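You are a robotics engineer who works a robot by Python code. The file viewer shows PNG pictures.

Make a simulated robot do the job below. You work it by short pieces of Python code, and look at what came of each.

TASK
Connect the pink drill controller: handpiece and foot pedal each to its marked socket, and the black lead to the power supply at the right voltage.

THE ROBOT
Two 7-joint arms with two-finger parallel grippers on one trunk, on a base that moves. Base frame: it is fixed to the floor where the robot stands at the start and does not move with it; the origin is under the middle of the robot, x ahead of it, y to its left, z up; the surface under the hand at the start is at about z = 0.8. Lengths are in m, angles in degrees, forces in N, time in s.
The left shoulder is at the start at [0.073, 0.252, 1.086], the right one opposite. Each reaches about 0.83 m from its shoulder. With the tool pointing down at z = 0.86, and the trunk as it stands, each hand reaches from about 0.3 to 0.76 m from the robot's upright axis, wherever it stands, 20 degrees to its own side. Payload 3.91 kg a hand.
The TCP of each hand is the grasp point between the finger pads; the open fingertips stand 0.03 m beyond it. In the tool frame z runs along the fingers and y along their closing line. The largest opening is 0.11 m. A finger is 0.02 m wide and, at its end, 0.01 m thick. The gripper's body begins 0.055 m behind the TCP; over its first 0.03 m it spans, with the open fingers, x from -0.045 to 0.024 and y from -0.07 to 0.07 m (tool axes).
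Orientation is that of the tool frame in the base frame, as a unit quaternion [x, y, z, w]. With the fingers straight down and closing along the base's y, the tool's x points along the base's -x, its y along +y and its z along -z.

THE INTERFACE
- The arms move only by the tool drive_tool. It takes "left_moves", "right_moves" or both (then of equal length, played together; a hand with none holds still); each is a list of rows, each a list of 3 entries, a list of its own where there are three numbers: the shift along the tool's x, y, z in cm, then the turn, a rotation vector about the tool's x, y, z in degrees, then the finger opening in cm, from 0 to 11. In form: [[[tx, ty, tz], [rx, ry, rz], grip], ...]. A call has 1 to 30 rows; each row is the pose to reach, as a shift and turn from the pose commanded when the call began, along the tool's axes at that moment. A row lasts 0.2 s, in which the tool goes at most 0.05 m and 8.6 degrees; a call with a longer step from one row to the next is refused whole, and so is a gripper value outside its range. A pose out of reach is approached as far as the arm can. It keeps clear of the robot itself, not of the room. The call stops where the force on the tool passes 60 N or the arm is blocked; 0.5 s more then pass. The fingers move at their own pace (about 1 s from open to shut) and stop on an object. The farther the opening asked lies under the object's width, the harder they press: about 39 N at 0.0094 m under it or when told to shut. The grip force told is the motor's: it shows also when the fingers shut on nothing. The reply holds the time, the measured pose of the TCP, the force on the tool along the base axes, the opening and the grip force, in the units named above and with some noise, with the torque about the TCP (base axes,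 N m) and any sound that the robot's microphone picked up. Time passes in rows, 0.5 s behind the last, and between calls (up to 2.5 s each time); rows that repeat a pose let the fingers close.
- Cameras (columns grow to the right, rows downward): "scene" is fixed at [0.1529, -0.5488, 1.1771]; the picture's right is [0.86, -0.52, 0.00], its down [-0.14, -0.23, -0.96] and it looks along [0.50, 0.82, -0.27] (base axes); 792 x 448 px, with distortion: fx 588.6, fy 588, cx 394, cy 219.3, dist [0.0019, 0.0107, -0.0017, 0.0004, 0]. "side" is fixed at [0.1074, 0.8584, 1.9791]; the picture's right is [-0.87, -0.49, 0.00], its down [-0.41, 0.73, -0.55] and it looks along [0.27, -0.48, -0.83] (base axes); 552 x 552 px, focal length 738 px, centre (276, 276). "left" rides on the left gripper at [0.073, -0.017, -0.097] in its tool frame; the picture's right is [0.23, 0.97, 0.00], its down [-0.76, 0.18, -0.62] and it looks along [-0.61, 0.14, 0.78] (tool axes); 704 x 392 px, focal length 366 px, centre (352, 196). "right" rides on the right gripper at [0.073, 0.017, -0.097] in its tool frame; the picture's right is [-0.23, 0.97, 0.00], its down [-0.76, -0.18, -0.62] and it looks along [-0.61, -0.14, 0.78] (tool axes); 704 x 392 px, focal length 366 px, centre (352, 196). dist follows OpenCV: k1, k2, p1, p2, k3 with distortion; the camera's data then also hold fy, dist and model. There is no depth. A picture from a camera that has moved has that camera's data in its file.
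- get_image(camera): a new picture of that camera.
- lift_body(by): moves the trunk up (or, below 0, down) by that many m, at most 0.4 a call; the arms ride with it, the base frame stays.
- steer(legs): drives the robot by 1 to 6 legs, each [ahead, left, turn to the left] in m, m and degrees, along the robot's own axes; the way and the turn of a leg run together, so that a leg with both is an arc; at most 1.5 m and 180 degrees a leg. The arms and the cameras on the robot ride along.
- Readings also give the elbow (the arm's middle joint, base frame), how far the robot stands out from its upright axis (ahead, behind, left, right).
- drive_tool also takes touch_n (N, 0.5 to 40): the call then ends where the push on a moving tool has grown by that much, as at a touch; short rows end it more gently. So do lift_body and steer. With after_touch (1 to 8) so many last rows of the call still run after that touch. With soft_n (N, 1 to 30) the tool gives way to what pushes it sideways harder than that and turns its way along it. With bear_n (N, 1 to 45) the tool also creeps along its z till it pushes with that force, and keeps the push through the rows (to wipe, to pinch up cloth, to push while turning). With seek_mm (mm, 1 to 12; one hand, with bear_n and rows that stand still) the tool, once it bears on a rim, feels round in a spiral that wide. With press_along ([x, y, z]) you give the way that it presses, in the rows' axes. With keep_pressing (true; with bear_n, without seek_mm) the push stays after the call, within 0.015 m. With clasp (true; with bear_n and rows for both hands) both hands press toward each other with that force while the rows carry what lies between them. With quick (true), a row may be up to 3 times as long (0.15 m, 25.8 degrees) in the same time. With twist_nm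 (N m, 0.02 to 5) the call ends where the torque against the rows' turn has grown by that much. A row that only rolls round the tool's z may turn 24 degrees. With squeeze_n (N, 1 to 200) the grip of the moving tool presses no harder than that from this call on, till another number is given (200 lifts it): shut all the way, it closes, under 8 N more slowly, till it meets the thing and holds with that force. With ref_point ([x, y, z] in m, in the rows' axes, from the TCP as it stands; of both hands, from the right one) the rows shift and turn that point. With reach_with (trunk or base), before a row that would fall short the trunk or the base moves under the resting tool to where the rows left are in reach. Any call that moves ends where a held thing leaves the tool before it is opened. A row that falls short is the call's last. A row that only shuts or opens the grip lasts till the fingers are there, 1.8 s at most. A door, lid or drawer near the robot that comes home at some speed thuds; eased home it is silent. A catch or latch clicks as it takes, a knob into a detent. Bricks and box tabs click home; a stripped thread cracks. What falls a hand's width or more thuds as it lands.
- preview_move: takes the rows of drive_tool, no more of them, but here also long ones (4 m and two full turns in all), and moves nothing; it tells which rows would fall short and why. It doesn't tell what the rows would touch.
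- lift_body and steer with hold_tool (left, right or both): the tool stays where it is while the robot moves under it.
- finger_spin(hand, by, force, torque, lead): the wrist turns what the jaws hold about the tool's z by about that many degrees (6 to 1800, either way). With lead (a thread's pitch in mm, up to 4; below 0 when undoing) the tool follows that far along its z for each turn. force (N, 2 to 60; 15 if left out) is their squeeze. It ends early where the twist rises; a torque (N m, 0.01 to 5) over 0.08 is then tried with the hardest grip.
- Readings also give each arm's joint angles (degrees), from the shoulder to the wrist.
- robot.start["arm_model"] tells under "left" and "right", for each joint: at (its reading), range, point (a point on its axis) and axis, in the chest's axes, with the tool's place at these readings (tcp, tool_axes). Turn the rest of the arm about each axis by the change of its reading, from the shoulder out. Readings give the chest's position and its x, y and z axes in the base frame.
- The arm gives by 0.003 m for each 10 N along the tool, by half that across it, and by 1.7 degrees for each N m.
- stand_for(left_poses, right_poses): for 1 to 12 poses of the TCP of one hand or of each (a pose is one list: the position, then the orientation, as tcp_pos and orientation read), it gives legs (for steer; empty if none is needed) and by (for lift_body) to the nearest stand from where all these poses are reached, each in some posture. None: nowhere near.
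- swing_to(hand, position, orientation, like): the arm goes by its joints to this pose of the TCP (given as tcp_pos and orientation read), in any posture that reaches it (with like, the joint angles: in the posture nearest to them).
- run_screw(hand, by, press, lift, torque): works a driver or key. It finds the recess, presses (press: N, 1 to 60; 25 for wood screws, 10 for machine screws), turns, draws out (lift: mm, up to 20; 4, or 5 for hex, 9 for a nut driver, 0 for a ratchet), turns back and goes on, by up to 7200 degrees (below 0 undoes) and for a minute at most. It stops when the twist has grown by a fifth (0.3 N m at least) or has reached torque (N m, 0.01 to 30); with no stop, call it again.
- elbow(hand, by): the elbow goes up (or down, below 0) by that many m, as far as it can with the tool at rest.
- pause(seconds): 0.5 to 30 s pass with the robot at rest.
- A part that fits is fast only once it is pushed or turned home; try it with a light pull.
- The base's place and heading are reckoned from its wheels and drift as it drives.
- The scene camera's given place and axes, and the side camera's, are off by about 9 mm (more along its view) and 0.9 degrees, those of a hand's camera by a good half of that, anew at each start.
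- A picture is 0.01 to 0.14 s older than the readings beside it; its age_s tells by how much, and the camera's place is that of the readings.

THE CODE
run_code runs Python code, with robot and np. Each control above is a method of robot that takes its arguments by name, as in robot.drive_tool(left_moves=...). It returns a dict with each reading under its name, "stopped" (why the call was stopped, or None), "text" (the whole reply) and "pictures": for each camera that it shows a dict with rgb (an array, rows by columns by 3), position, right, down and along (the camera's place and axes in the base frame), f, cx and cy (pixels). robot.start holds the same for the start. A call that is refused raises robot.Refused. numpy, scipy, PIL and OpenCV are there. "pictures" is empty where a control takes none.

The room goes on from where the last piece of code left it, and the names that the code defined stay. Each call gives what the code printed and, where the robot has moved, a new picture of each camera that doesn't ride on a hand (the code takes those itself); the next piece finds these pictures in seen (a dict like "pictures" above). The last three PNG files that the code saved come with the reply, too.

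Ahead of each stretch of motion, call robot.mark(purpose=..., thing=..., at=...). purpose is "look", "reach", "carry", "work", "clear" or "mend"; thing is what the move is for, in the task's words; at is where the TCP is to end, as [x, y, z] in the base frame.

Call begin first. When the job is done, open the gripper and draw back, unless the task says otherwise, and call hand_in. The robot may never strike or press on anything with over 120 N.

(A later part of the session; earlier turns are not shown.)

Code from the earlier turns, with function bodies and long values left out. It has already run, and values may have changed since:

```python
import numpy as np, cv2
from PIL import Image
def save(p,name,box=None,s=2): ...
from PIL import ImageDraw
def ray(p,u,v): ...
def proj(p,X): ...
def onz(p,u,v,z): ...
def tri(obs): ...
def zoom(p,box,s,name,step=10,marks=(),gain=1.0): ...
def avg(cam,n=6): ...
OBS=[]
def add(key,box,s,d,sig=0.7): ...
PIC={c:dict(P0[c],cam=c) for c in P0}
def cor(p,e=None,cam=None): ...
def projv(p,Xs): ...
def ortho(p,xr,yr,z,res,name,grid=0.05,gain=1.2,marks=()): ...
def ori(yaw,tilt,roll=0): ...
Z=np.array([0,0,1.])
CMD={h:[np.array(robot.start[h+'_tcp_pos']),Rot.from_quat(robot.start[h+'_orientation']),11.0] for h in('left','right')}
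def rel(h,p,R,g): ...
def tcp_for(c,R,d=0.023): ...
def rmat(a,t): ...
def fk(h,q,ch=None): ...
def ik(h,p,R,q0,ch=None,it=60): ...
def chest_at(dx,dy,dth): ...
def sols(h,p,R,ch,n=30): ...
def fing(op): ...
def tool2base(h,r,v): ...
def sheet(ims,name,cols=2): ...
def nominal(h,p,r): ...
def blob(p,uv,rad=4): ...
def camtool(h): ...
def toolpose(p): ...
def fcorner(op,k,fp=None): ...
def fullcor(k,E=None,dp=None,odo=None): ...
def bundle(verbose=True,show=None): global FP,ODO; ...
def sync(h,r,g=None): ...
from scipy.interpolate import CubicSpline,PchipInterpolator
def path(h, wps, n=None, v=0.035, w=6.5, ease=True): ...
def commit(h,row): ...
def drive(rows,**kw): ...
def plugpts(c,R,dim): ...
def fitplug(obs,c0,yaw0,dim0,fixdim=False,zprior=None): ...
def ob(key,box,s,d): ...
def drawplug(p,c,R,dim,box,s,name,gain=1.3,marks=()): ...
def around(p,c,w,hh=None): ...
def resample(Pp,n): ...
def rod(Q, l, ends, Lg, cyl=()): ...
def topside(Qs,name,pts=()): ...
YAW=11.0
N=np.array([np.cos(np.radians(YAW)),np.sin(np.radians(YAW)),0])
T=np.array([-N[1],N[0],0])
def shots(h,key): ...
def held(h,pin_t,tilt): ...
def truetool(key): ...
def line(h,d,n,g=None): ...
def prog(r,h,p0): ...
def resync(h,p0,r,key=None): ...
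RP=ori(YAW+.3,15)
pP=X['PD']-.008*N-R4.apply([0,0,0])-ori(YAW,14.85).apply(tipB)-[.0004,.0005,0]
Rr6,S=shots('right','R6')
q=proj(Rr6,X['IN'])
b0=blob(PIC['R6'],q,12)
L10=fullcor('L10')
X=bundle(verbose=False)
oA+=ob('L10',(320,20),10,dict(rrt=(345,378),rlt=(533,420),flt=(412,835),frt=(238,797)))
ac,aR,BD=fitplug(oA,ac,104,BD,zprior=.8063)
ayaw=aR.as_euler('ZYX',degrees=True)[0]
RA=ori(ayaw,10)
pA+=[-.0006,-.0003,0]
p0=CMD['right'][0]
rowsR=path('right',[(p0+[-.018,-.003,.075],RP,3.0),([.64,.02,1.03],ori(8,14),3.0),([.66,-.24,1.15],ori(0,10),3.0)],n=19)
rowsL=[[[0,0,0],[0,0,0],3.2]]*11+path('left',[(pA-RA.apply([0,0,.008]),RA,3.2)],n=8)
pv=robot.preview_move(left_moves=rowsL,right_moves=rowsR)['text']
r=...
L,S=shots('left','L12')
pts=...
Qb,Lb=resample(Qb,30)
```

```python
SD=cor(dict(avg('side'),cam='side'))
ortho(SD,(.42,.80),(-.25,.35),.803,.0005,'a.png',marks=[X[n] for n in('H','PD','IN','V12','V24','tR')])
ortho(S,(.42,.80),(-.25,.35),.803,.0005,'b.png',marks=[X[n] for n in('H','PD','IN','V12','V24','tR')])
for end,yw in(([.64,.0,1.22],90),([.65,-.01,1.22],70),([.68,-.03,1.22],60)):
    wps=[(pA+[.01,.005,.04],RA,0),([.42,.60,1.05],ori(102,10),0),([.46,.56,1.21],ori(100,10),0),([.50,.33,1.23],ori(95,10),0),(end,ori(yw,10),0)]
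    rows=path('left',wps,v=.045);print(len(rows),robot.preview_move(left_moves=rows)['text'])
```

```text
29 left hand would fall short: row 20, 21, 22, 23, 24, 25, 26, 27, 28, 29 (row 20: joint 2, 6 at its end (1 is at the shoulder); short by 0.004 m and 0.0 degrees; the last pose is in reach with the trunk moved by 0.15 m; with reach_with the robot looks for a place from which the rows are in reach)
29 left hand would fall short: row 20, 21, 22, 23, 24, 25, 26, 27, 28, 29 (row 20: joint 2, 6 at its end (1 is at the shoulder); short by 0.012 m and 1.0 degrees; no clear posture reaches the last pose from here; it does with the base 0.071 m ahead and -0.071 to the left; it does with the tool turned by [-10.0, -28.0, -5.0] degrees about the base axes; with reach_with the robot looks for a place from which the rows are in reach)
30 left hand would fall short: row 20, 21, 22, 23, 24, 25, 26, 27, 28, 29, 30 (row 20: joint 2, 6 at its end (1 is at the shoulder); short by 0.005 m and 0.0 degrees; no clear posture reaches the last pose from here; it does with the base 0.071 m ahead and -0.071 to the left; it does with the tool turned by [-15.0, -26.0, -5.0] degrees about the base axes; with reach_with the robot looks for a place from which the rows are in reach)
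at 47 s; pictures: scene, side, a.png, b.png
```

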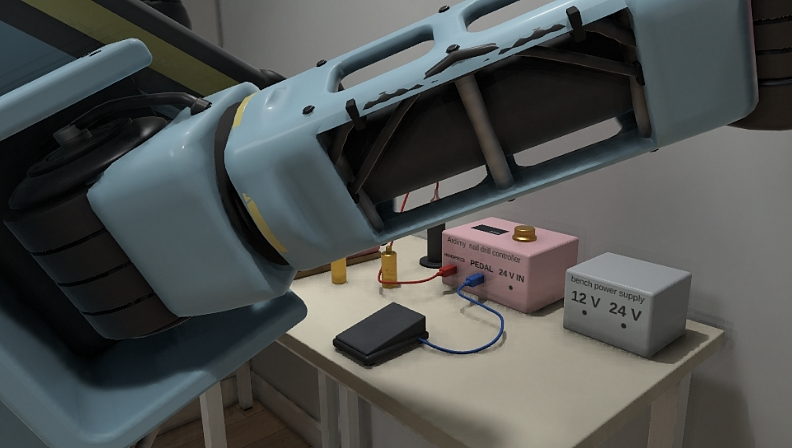

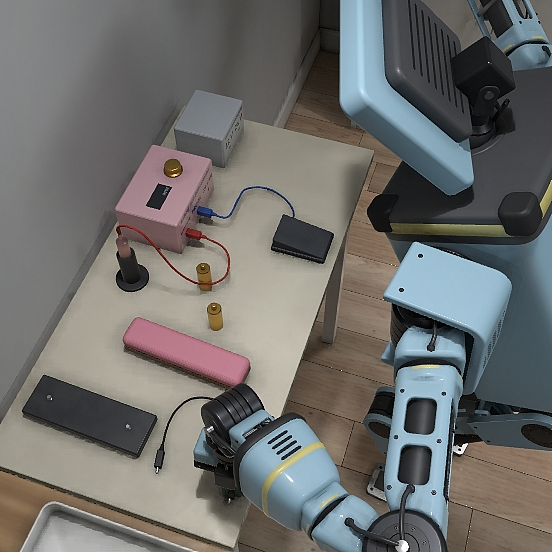

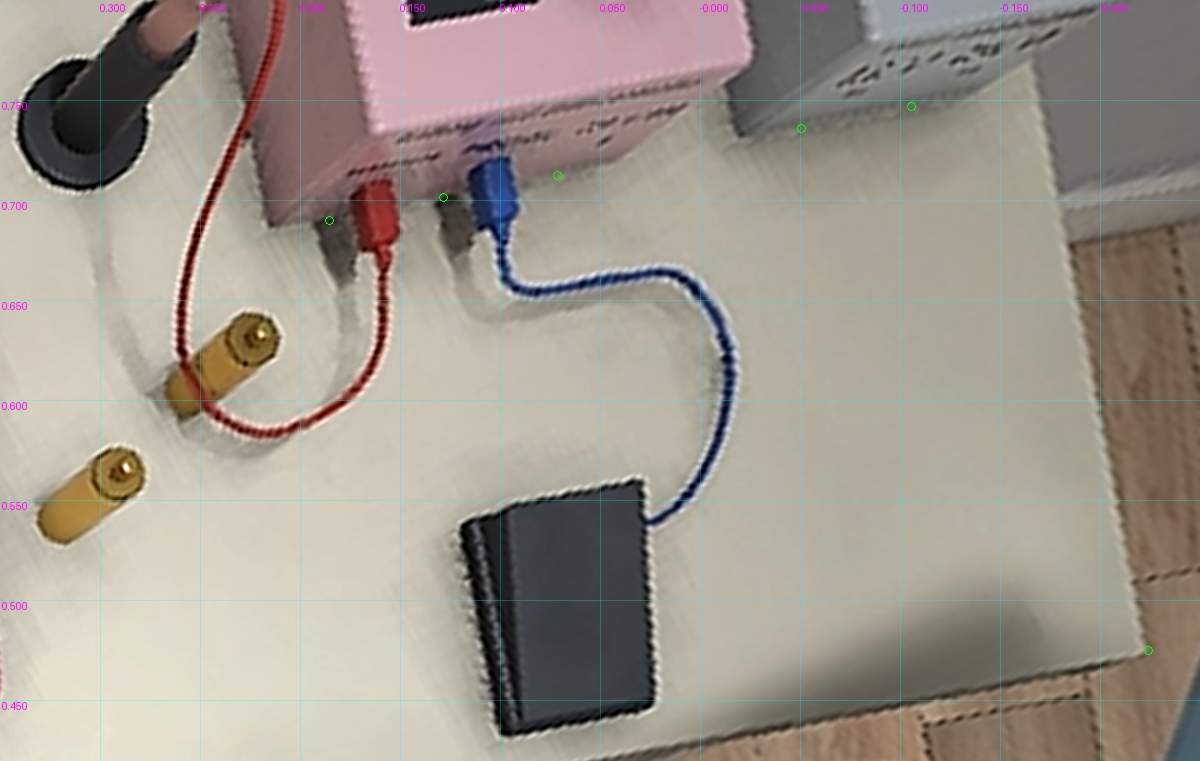

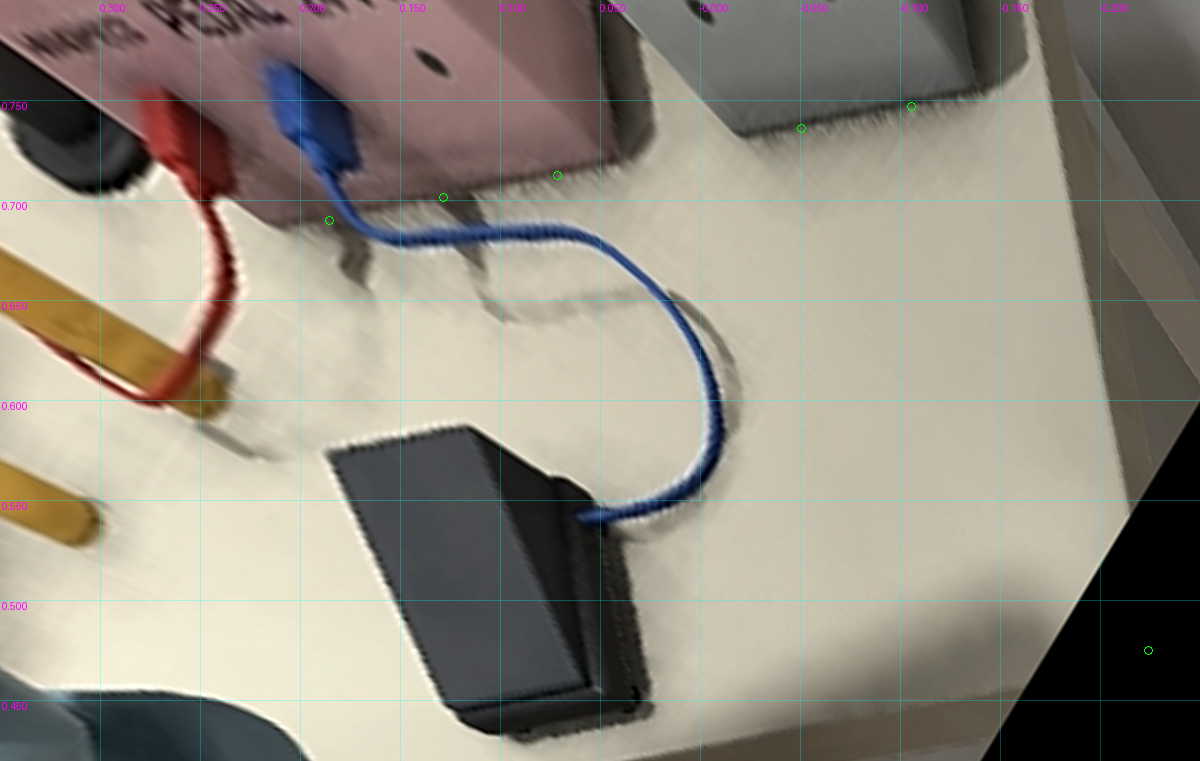

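```python
import itertools,re
def short(t): return 'ok' if 'every row' in t else t[28:190]
cands={}
for z in(1.17,1.2):
  for end,yw,tl,rl in(([.66,-.02],45,10,-30),([.66,-.04],25,15,-30),([.68,-.06],20,20,-35),([.63,-.02],60,0,-30)):
    for mid in([.47,.50],[.52,.45]):
        wps=[(pA+[.01,.003,.04],RA,0),([.43,.56,1.0],ori(95,10,-8),0),([*mid,z-.03],ori(75,10,-18),0),([.53,.28,z],ori(50,10,-25),0),([*end,z],ori(yw,tl,rl),0)]
        rows=path('left',wps,v=.045);print(z,end,yw,tl,rl,mid,len(rows),short(robot.preview_move(left_moves=rows)['text']))
```

```text
1.17 [0.66, -0.02] 45 10 -30 [0.47, 0.5] 27 ok
1.17 [0.66, -0.02] 45 10 -30 [0.52, 0.45] 27 ok
1.17 [0.66, -0.04] 25 15 -30 [0.47, 0.5] 27 ok
1.17 [0.66, -0.04] 25 15 -30 [0.52, 0.45] 27 ok
1.17 [0.68, -0.06] 20 20 -35 [0.47, 0.5] 28 ok
1.17 [0.68, -0.06] 20 20 -35 [0.52, 0.45] 28 ok
1.17 [0.63, -0.02] 60 0 -30 [0.47, 0.5] 26 ok
1.17 [0.63, -0.02] 60 0 -30 [0.52, 0.45] 26 ok
1.2 [0.66, -0.02] 45 10 -30 [0.47, 0.5] 27 row 21, 22, 23, 24, 25, 26, 27 (row 21: joint 2 at its end (1 is at the shoulder); short by 0.025 m and 1.0 degrees; another posture of the arm reaches the last p
1.2 [0.66, -0.02] 45 10 -30 [0.52, 0.45] 27 ok
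1.2 [0.66, -0.04] 25 15 -30 [0.47, 0.5] 28 row 22, 23, 24, 25, 26, 27, 28 (row 22: joint 2 at its end (1 is at the shoulder); short by 0.041 m and 3.0 degrees; another posture of the arm reaches the last p
1.2 [0.66, -0.04] 25 15 -30 [0.52, 0.45] 28 ok
1.2 [0.68, -0.06] 20 20 -35 [0.47, 0.5] 29 row 22, 23, 24, 25, 26, 27, 28, 29 (row 22: joint 2 at its end (1 is at the shoulder); short by 0.022 m and 2.0 degrees; another posture of the arm reaches the la
1.2 [0.68, -0.06] 20 20 -35 [0.52, 0.45] 28 ok
1.2 [0.63, -0.02] 60 0 -30 [0.47, 0.5] 27 row 21, 22, 23, 24, 25, 26, 27 (row 21: joint 2 at its end (1 is at the shoulder); short by 0.019 m and 1.0 degrees; another posture of the arm reaches the last p
1.2 [0.63, -0.02] 60 0 -30 [0.52, 0.45] 27 ok
at 47 s; pictures: scene, side
```

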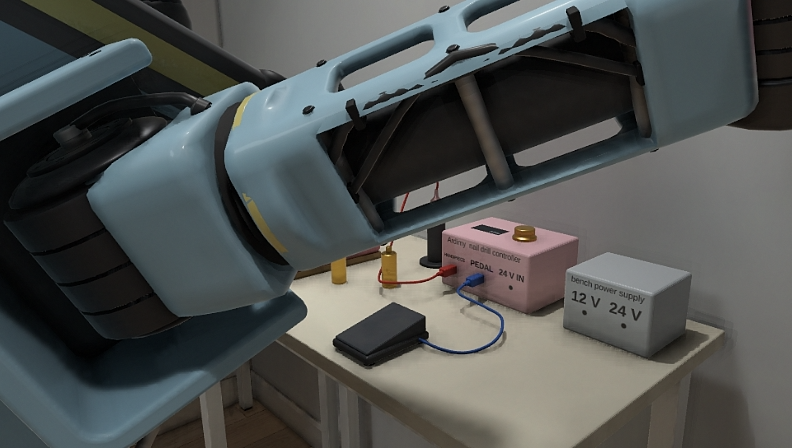

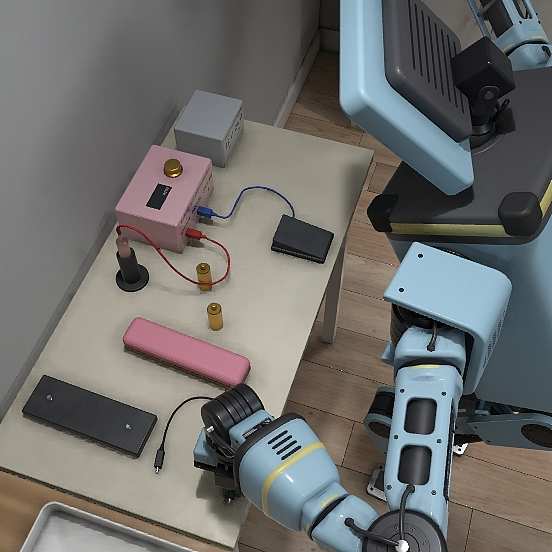

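```python
w1=[(pA+[.012,.003,.04],RA,0),([.45,.585,1.0],ori(95,10,-8),0),([.53,.56,1.19],ori(75,10,-18),0)]
w2=[([.54,.28,1.2],ori(50,10,-25),0),([.66,-.02,1.2],ori(45,10,-30),0)]
print(short(robot.preview_move(left_moves=path('left',w1+w2,v=.045))['text']))
rows=path('left',w1,v=.027);pv=short(robot.preview_move(left_moves=rows)['text']);print(len(rows),pv)
robot.mark(purpose='carry',thing='black lead',at=[.53,.56,1.19])
if pv=='ok': r=drive({'left':rows})
L,S=shots('left','L13');SD=cor(dict(avg('side'),cam='side'))
zoom(SD,(60,280,340,552),4,'a.png',gain=1.2);save(PIC['L13'],'b.png')
```

```text
ok
20 ok
left cmd [0.53 0.56 1.19] tcp [0.5307, 0.5608, 1.1911] dR [-0.  -0.1  0.1] F [-0.1, -0.4, -0.2] M [0.01, 0.0, 0.02] open 0.0113 39.0 q [161.5, 78.0, -85.1, 96.2, 92.7, -115.8, 90.6] el [0.2519, 0.6126, 1.1531]
t 51.4 stopped None ["left joints allow a turn about the tool's z of: [260.0, -80.0]"]
at 57 s; pictures: scene, side, a.png, b.png
```

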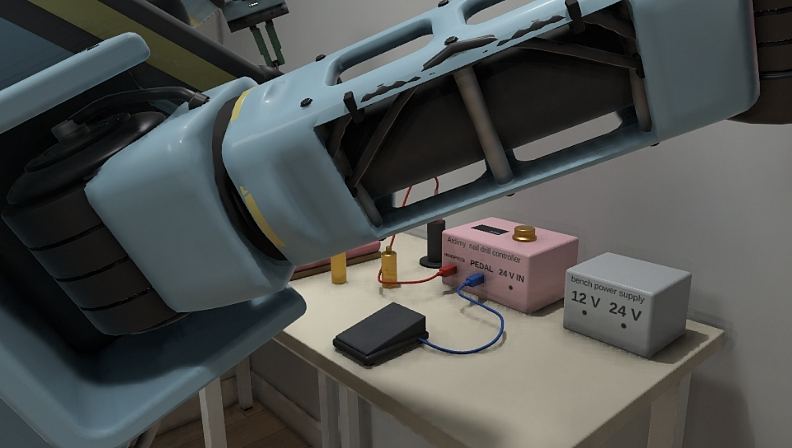

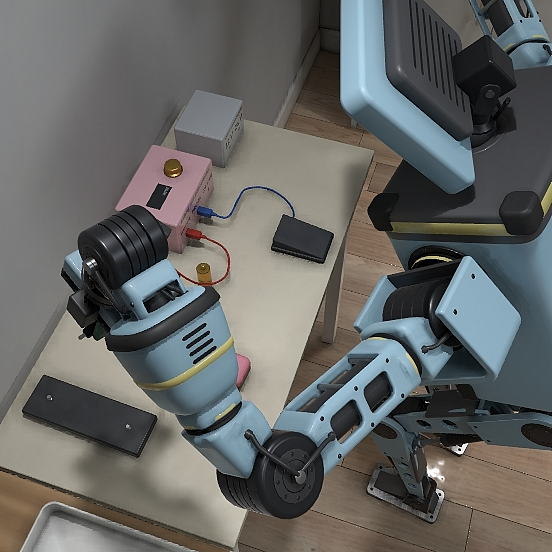

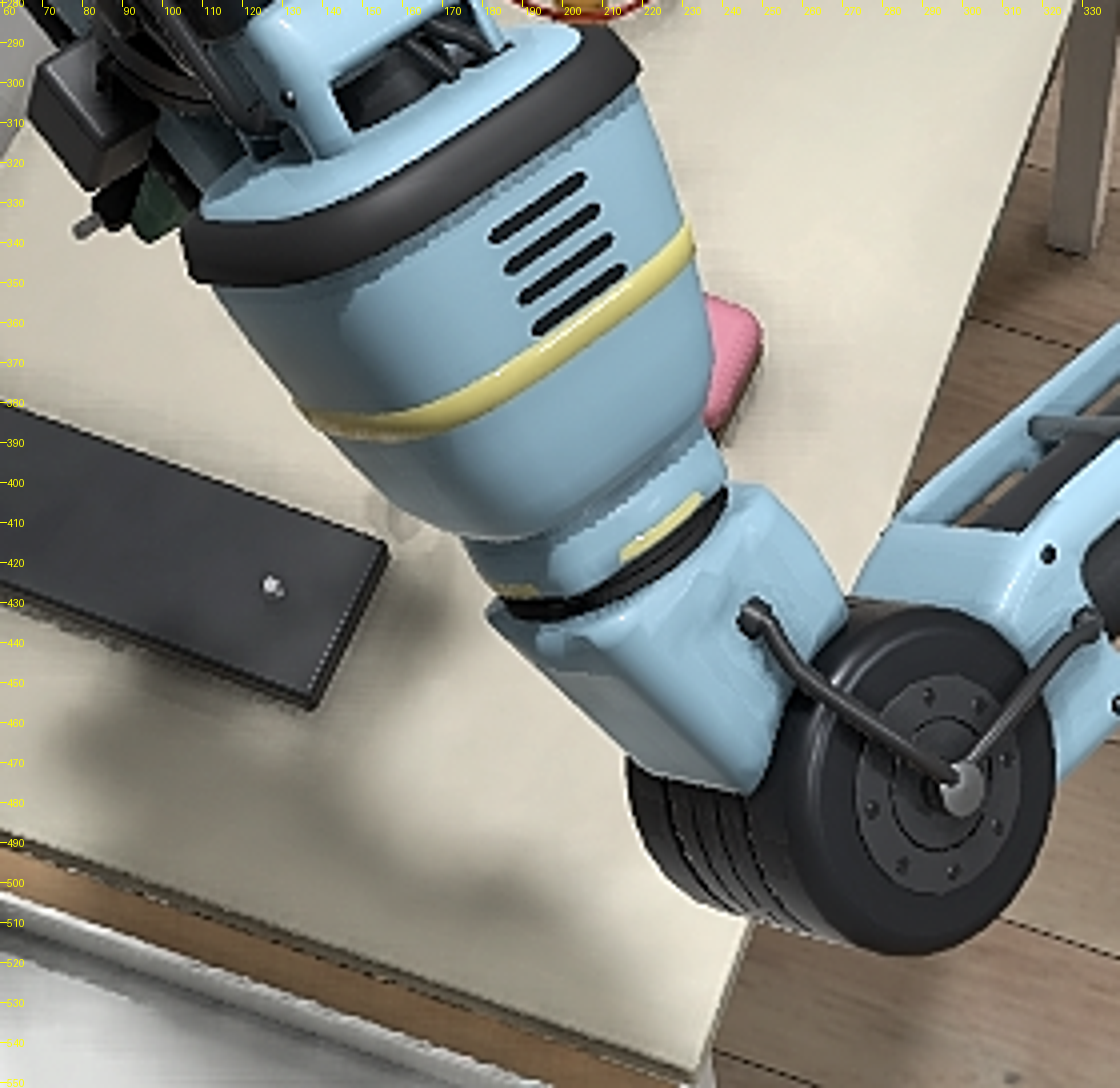

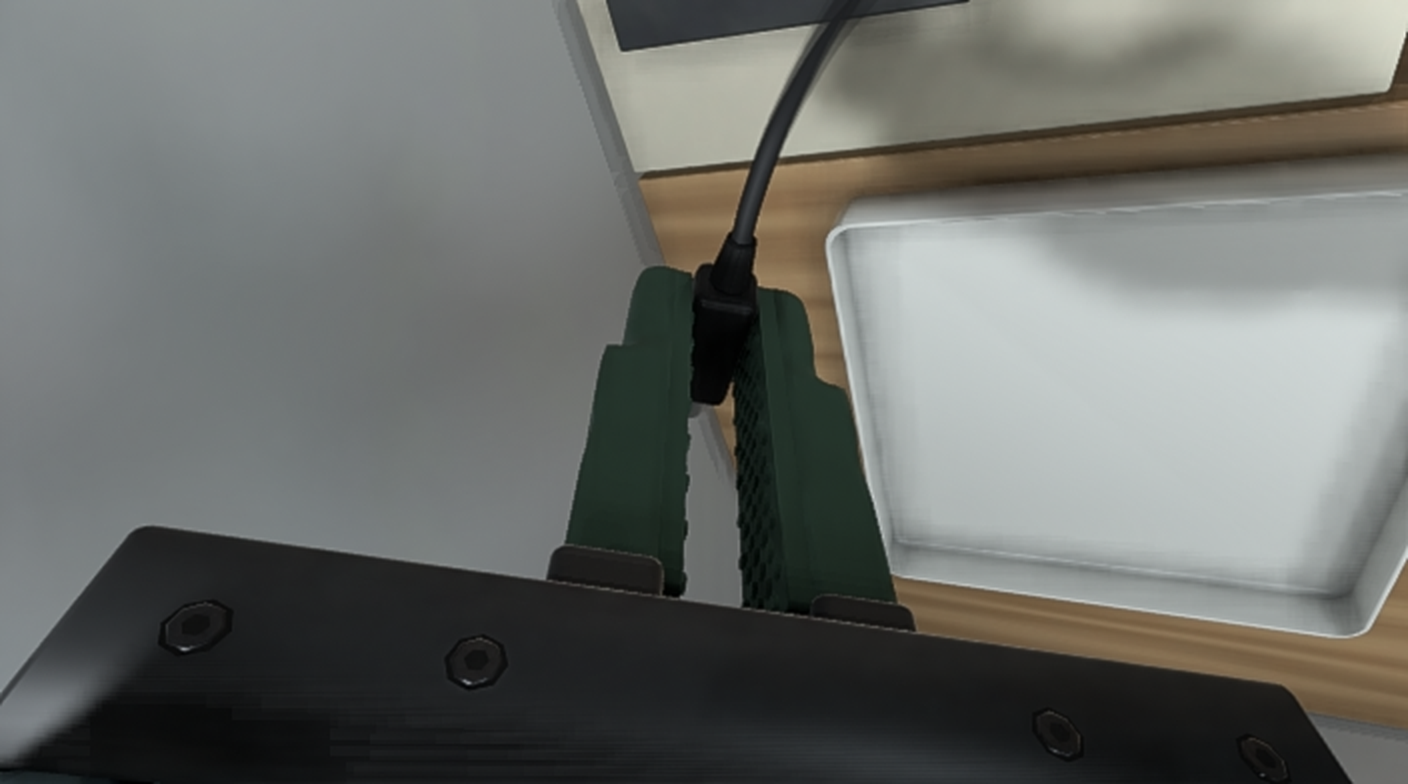

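```python
for z in(1.22,1.21):
  for x in(.51,.53):
    for end,yw in(([.66,-.02],45),([.68,-.04],35)):
        w2=[([x,.44,z],ori(50,12,-26),0),([x+.01,.25,z],ori(38,12,-32),0),([*end,z-.02],ori(yw,10,-33),0)]
        rows=path('left',w2,v=.027);print(z,x,end,len(rows),short(robot.preview_move(left_moves=rows)['text']))
print(CMD['right'][0])
```

```text
1.22 0.51 [0.66, -0.02] 30 ok
1.22 0.51 [0.68, -0.04] 30 ok
1.22 0.53 [0.66, -0.02] 30 ok
1.22 0.53 [0.68, -0.04] 30 ok
1.21 0.51 [0.66, -0.02] 30 ok
1.21 0.51 [0.68, -0.04] 30 ok
1.21 0.53 [0.66, -0.02] 30 ok
1.21 0.53 [0.68, -0.04] 30 ok
[ 0.66 -0.24  1.15]
at 61 s; pictures: scene, side
```

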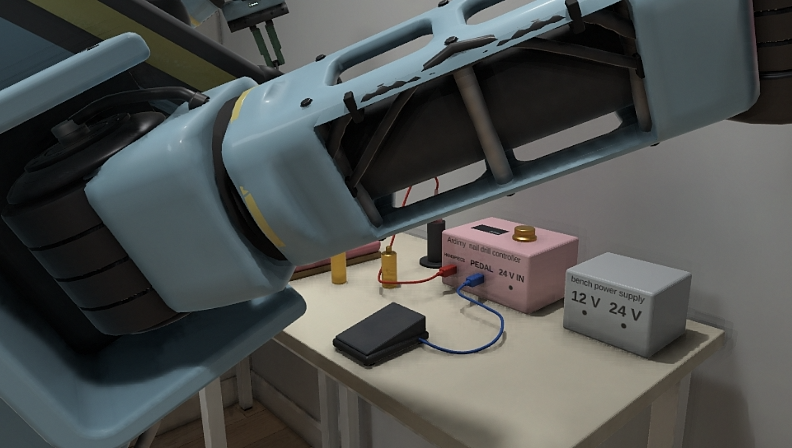

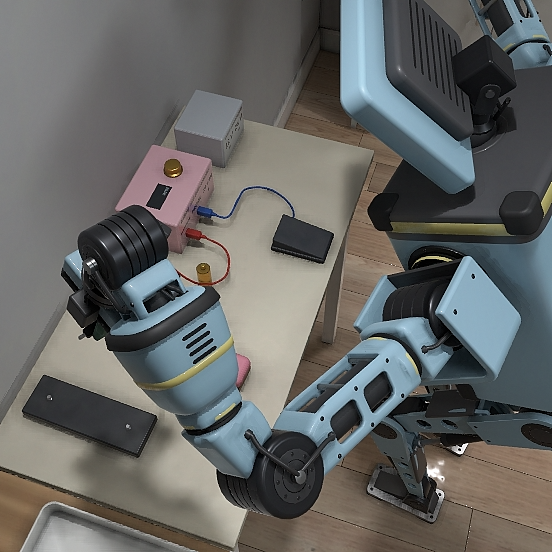

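```python
w2=[([.51,.44,1.22],ori(50,12,-26),0),([.52,.25,1.22],ori(40,12,-32),0),([.67,-.03,1.2],ori(40,10,-33),0)]
rows=path('left',w2,n=30);pv=short(robot.preview_move(left_moves=rows)['text']);print(pv)
robot.mark(purpose='carry',thing='black lead',at=[.67,-.03,1.2])
if pv=='ok': r=drive({'left':rows})
ims=[]
for i in range(2):
    S=cor(dict(robot.get_image(camera='scene')['pictures']['scene'],cam='scene'));SD=cor(dict(robot.get_image(camera='side')['pictures']['side'],cam='side'))
    zoom(S,(420,170,640,400),3,'a.png',gain=1.3,step=20);ims.append(Image.open('a.png').copy())
    zoom(SD,(150,50,380,280),3,'a.png',gain=1.2,step=20);ims.append(Image.open('a.png').copy())
sheet(ims,'a.png')
```

```text
ok
left cmd [ 0.67 -0.03  1.2 ] tcp [0.6696, -0.0293, 1.2005] dR [ 0.   0.1 -0.2] F [0.2, 0.7, 0.2] M [-0.02, 0.0, -0.01] open 0.0113 38.8 q [149.1, 6.2, -80.6, 73.2, 94.0, -81.2, 108.3] el [0.4747, 0.2998, 1.2442]
t 70.1 stopped None ["left joints allow a turn about the tool's z of: [280.0, -60.0]"]
at 71 s; pictures: scene, side, a.png
```

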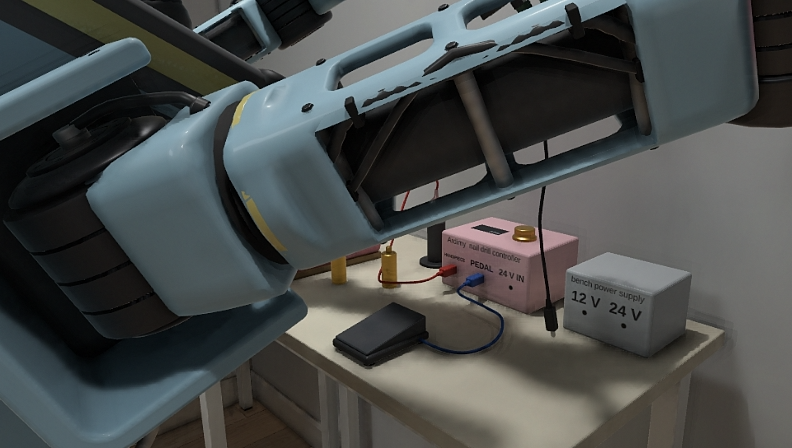

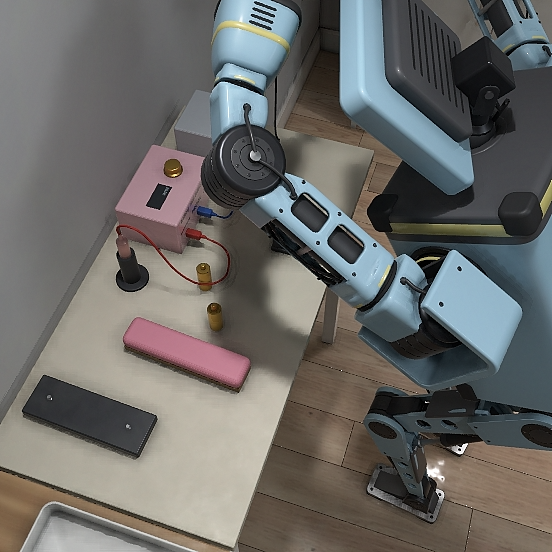

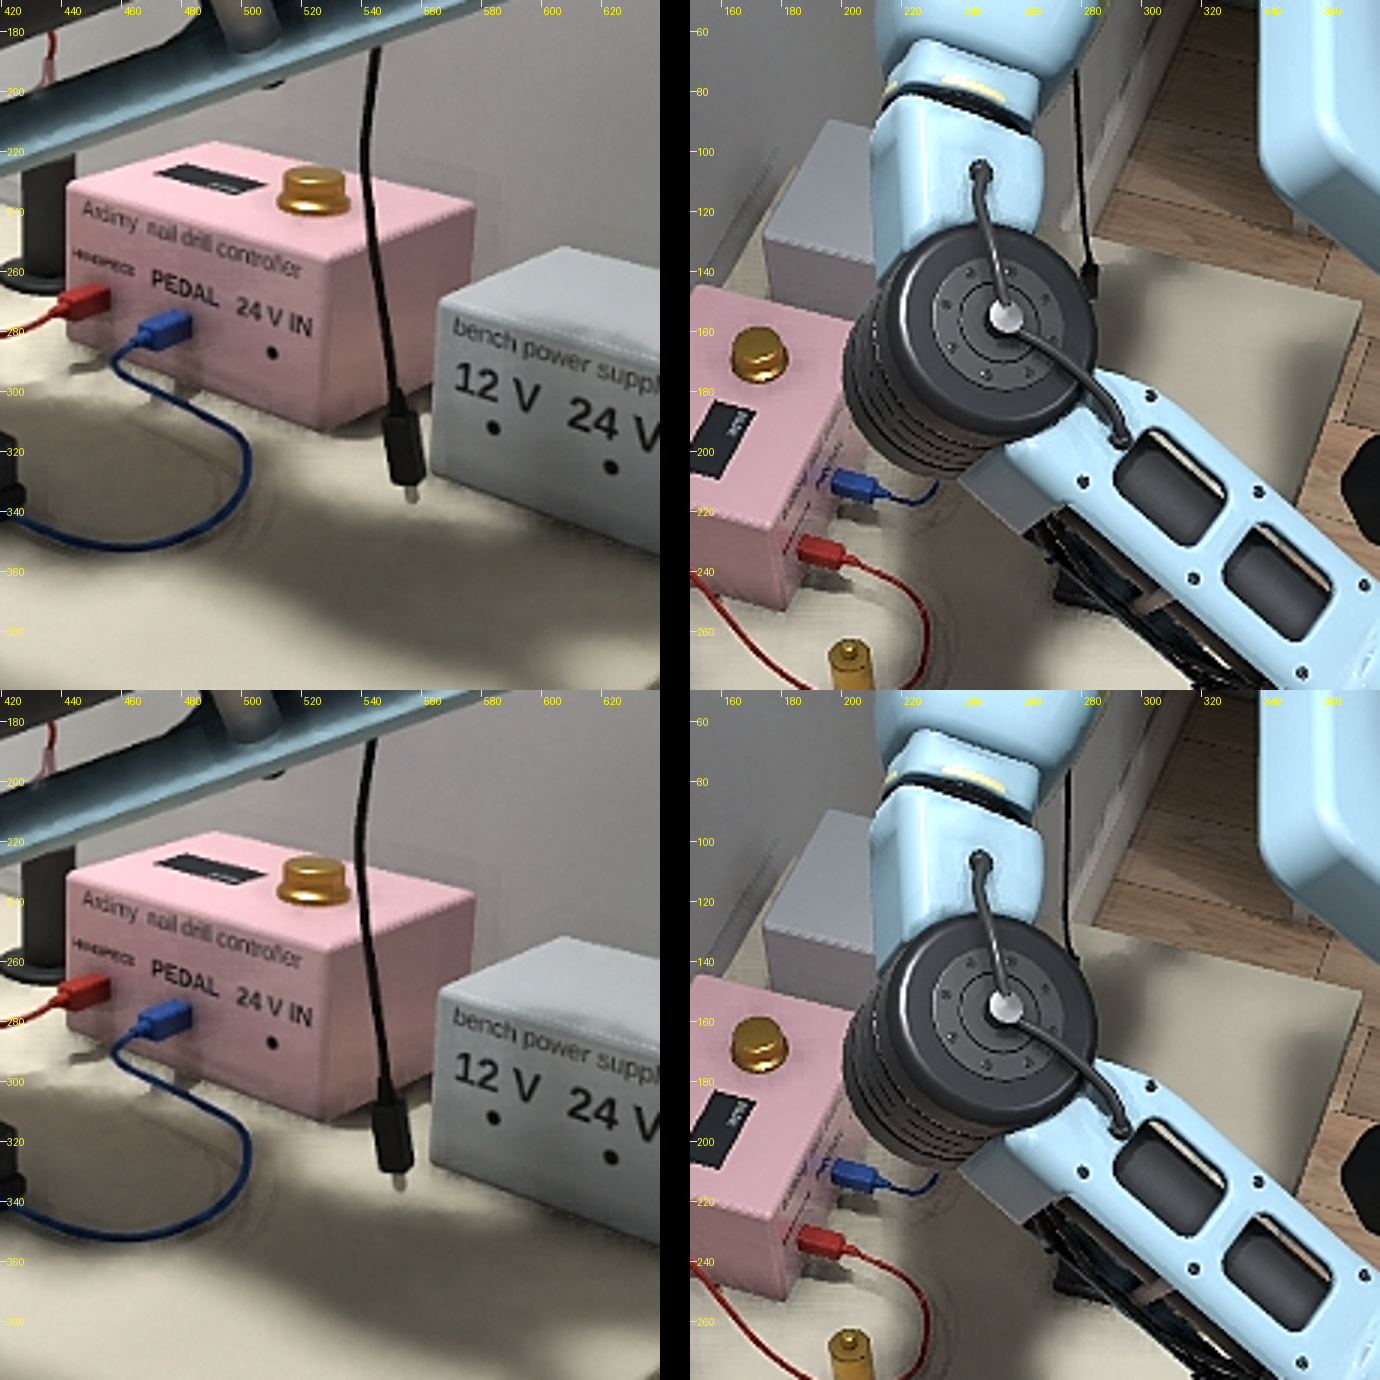

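```python
print(tri([(S,420+392/3,170+(1135-690)/3),(SD,277.5,142)]),tri([(S,553,318),(SD,280,142)]))
cA,RpA=held('left',np.array([-.0023,0,.0244]),10);print('A',cA,'tail',cA+RpA.apply([-.027,0,0]))
Bc=tri([(S,553,318),(SD,280,142)])[0]
def simrod(traj,Lg=.075,mp=.2,mu=.6,n=26,dt=2e-4,T0=2.,rec=8):
    # dynamic rod, unit mass per length; last 3 nodes are the plug
    Ltot=.303+.042;l=Ltot/n;g=9.81;EI=np.full(n,Lg**3*g);EI[-2:]*=6
    m=np.full(n+2,l);m[-3:]+=mp/3;m=m[:,None]
    a,da=traj(0);Y=np.vstack([a-da*l,a,[a+da*min(.06,k*l*.5)-Z*max(0,k*l-.03) for k in range(1,n+1)]]);V=np.zeros_like(Y);ks=l*.5/dt**2*.25;out=[]
    Tt=traj.T;steps=int((T0+Tt+.7)/dt);rad=np.full(n+2,.002);rad[-3:]=.006
    for i in range(steps):
        t=i*dt
        if i%25==0: a,da=traj(np.clip(t-T0,0,Tt))
        Y[0]=a-da*l;Y[1]=a;V[:2]=0
        F=np.zeros_like(Y);F[:,2]=-g*m[:,0];d=np.diff(Y,axis=0);nn=np.linalg.norm(d,axis=1);tt=(ks*(nn-l)/nn)[:,None]*d;F[:-1]+=tt;F[1:]-=tt
        c=((Y[2:]-2*Y[1:-1]+Y[:-2])+.002*(V[2:]-2*V[1:-1]+V[:-2]))*(EI/l**3)[:,None];F[2:]-=c;F[1:-1]+=2*c;F[:-2]-=c
        V+=dt*F/m;V*=1-dt*(8 if t<T0 else 2)
        h=.8008+rad;vn=np.clip((h-Y[:,2])/dt*.5-V[:,2],0,None)*(Y[:,2]+V[:,2]*dt<h);V[:,2]+=vn
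        vt=np.linalg.norm(V[:,:2],axis=1)+1e-9;V[:,:2]*=np.clip(1-mu*vn/vt,0,1)[:,None]
        Y+=dt*V
        if t>=T0 and (i-int(T0/dt))%int(Tt/rec/dt)==1: out.append(Y[1:].copy())
    out.append(Y[1:].copy());return out
def mktraj(W,Tt=5.):
    W=np.array(W,float);s=np.r_[0,np.cumsum(np.linalg.norm(np.diff(W[:,:3],axis=0),axis=1))];f=PchipInterpolator(s/s[-1]*Tt,W)
    def tr(t):
        w=f(t);dv=np.array([np.cos(np.radians(w[3])),np.sin(np.radians(w[3])),0]);return w[:3]-.027*dv,-dv
    tr.T=Tt;return tr
def drawsim(outs,name):
    im=Image.new('RGB',(1400,760),'white');d=ImageDraw.Draw(im)
    f1=lambda p:((.16-p[1])*1800,(.80-p[0])*1800);f2=lambda p:(720+(.16-p[1])*1800,(1.2-p[2])*1800)
    d.line([f1(p) for p in[(.40,.16),X['tR'],(.8,-.16)]],fill='brown');d.line([f1(X['H']),f1(X['V24']-.03*T)],fill='magenta');d.polygon([f1(p) for p in[(.534,.118),(.547,.054),(.45,.035),(.437,.10)]],outline='gray')
    for k,Q in enumerate(outs):
        c=(int(255*k/len(outs)),0,int(255*(1-k/len(outs)))) if k<len(outs)-1 else (0,0,0)
        for f in(f1,f2): d.line([f(p) for p in Q],fill=c,width=2);d.line([f(p) for p in Q[-4:]],fill=c,width=7)
    im.save(name);return im
cI=X['IN']-.033*N
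W=[[*cA,40],[.69,-.035,1.125,40],[.665,-.02,1.06,38],[.645,.01,.97,30],[.655,.045,.89,18],[*cI,11]]
import time;t0=time.time()
for nm,kw in(('a.png',dict(Lg=.07,mp=.2,mu=.6)),('b.png',dict(Lg=.09,mp=.3,mu=.4))):
    o_=simrod(mktraj(W),**kw);drawsim(o_,nm);print(o_[0][-2],o_[-1][-2],o_[-1][-1]-o_[-1][-3],time.time()-t0)
```

```text
(array([ 0.6382, -0.0856,  0.8674]), [array([ 0.9, -0.7]), array([0.3, 0.6])]) (array([ 0.6356, -0.0893,  0.8684]), [array([-0.7,  0.5]), array([-0.2, -0.4])])
A [ 0.683  -0.0364  1.1802] tail [ 0.6608 -0.0518  1.1795]
[ 0.6399 -0.0726  0.8551] [ 0.6325 -0.0694  0.8068] [ 0.0263 -0.0035  0.    ] 6.5026774406433105
[ 0.63   -0.0809  0.8597] [ 0.6226 -0.0813  0.8068] [ 0.0264 -0.0024  0.    ] 13.677112102508545
at 71 s; pictures: a.png, b.png
```

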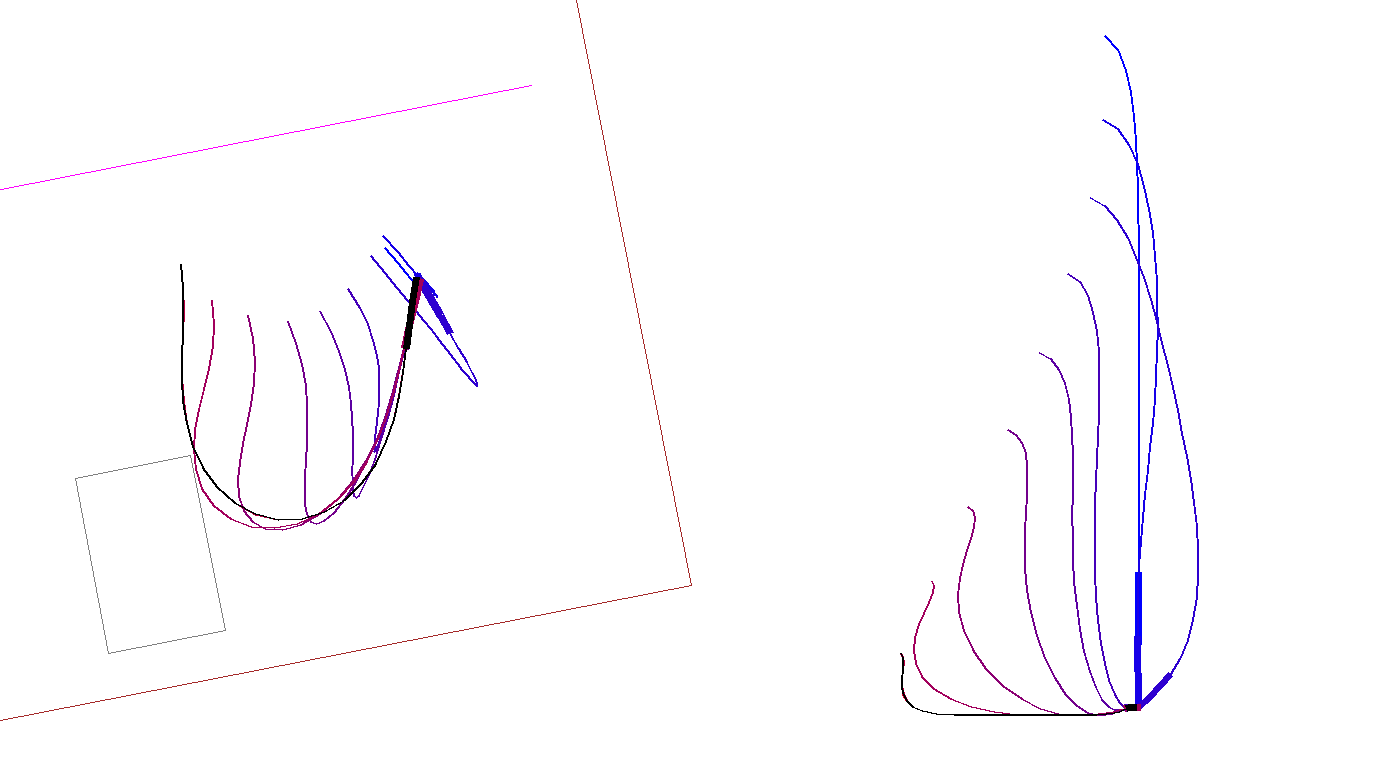

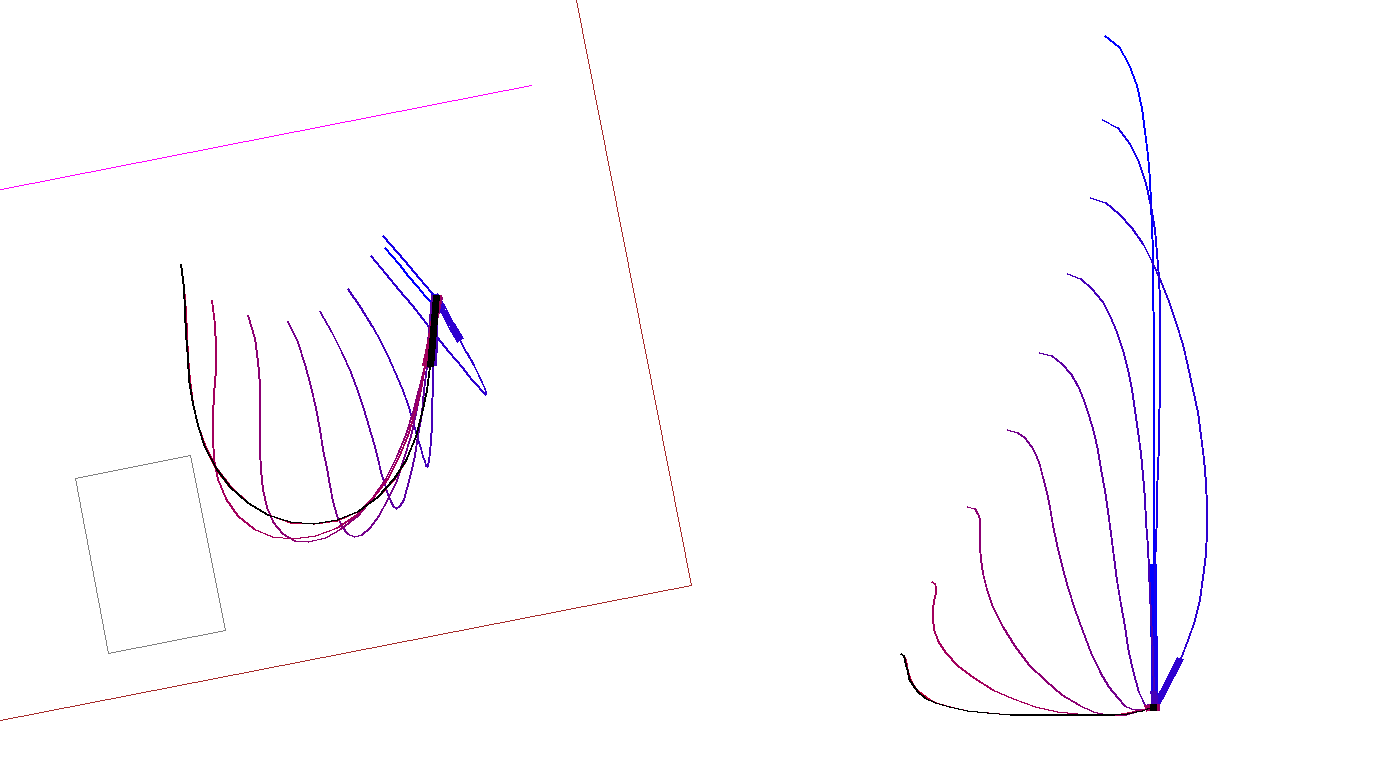

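```python
ptA=np.array([-.0023,0,.0244]);axA=ori(0,10).inv().apply([1,0,0]);tipA=ptA+axA*(BD[0]/2+BD[3]);print(axA,tipA)
def wp(c,yw,rl,tl=10): R=ori(yw,tl,rl);return (np.asarray(c)-R.apply(ptA),R,0)
RI=ori(YAW,10);pI=X['IN']-.008*N-RI.apply(tipA)-[.0008,0,0]
w3=[wp([.698,-.046,1.138],38,-30),wp([.675,-.028,1.07],35,-24),wp([.658,-.005,1.0],30,-16)]
w4=[wp([.655,.035,.915],20,-7),(pI-.008*N-.004*T+[0,0,.012],RI,0),(pI,RI,0)]
print(short(robot.preview_move(left_moves=path('left',w3+w4+[(pI+.025*N,RI,0)]))['text']))
rows=path('left',w3,v=.016);pv=short(robot.preview_move(left_moves=rows)['text']);print(len(rows),pv)
robot.mark(purpose='carry',thing='black lead',at=pI.tolist())
if pv=='ok': r=drive({'left':rows})
S=cor(dict(avg('scene',2),cam='scene'));zoom(S,(400,170,700,430),4,'a.png',gain=1.4,step=20)
```

```text
[-0.9848  0.      0.1736] [-0.026   0.      0.0286]
ok
16 ok
left cmd [ 0.6491 -0.0023  1.0227] tcp [0.6509, -0.001, 1.0229] dR [-0.1  0.3  0.1] F [0.6, -0.2, 0.4] M [-0.01, 0.0, 0.02] open 0.0113 38.5 q [136.5, 9.8, -89.7, 86.9, 91.4, -81.3, 106.9] el [0.5025, 0.3213, 1.1735]
t 75.1 stopped None ["left joints allow a turn about the tool's z of: [270.0, -60.0]"]
at 75 s; pictures: scene, side, a.png
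```

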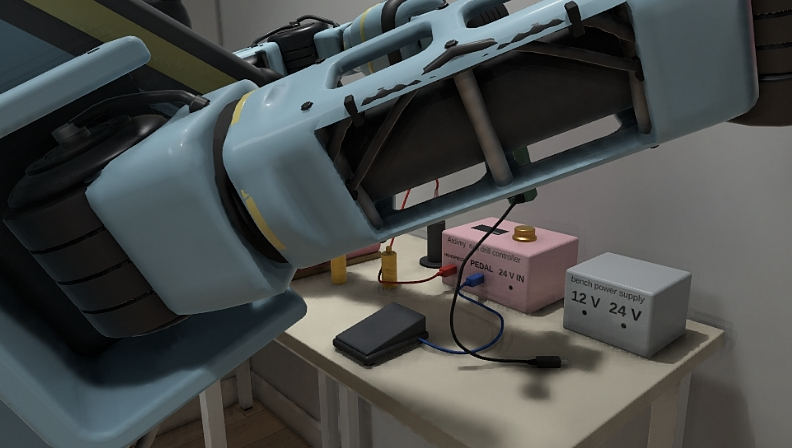

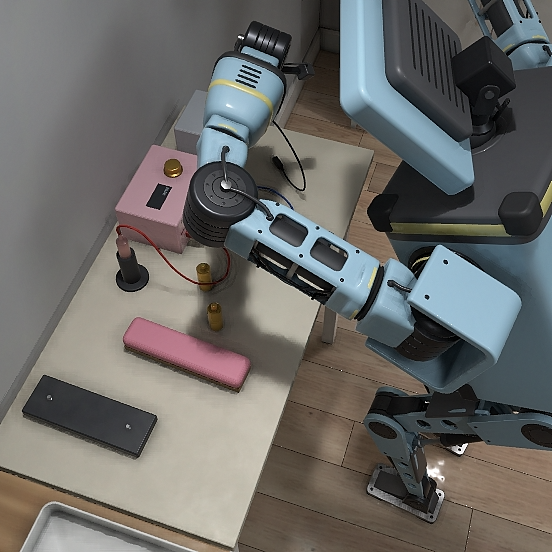

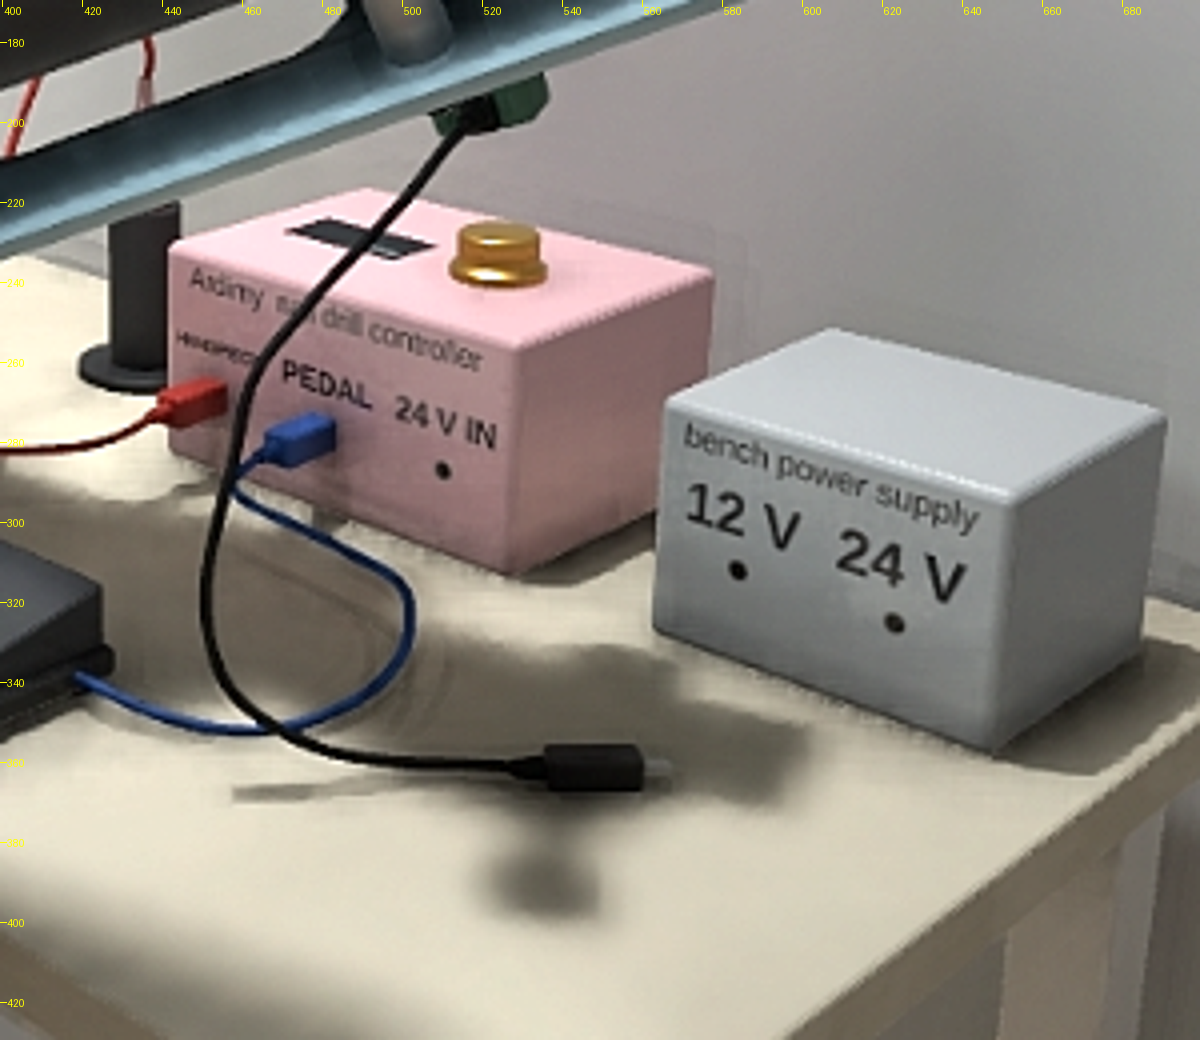

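```python
w4=[wp([.662,.035,.92],20,-7),(pI-.005*N-.004*T+[0,0,.014],RI,0),(pI,RI,0)]
rows=path('left',w4,v=.017,w=5);pv=short(robot.preview_move(left_moves=rows)['text']);print(len(rows),pv)
if pv=='ok': r=drive({'left':rows})
L,S=shots('left','L14');print(toolpose(PIC['L14'])[0],pI)
save(PIC['L14'],'a.png');p5,R5=truetool('L14')
drawplug(L,p5+R5.apply(ptA),R5*ori(0,10).inv(),BD,(290,90,430,260),6,'b.png',gain=2,marks=[X['IN']])
drawplug(S,p5+R5.apply(ptA),R5*ori(0,10).inv(),BD,(390,240,600,390),7,'c.png',gain=1.6,marks=[X['IN']])
```

```text
15 ok
left cmd [0.6735 0.0638 0.8606] tcp [0.6728, 0.0651, 0.8599] dR [-0.2 -0.   0. ] F [-0.2, 0.4, -0.1] M [-0.03, 0.0, 0.03] open 0.0113 38.8 q [123.8, 12.2, -101.4, 83.9, 84.1, -78.3, 83.9] el [0.5109, 0.3339, 1.1015]
t 78.3 stopped None ["left joints allow a turn about the tool's z of: [250.0, -90.0]"]
[0.6728 0.0647 0.8605] [0.6735 0.0638 0.8606]
at 78 s; pictures: scene, side, a.png, b.png, c.png
```

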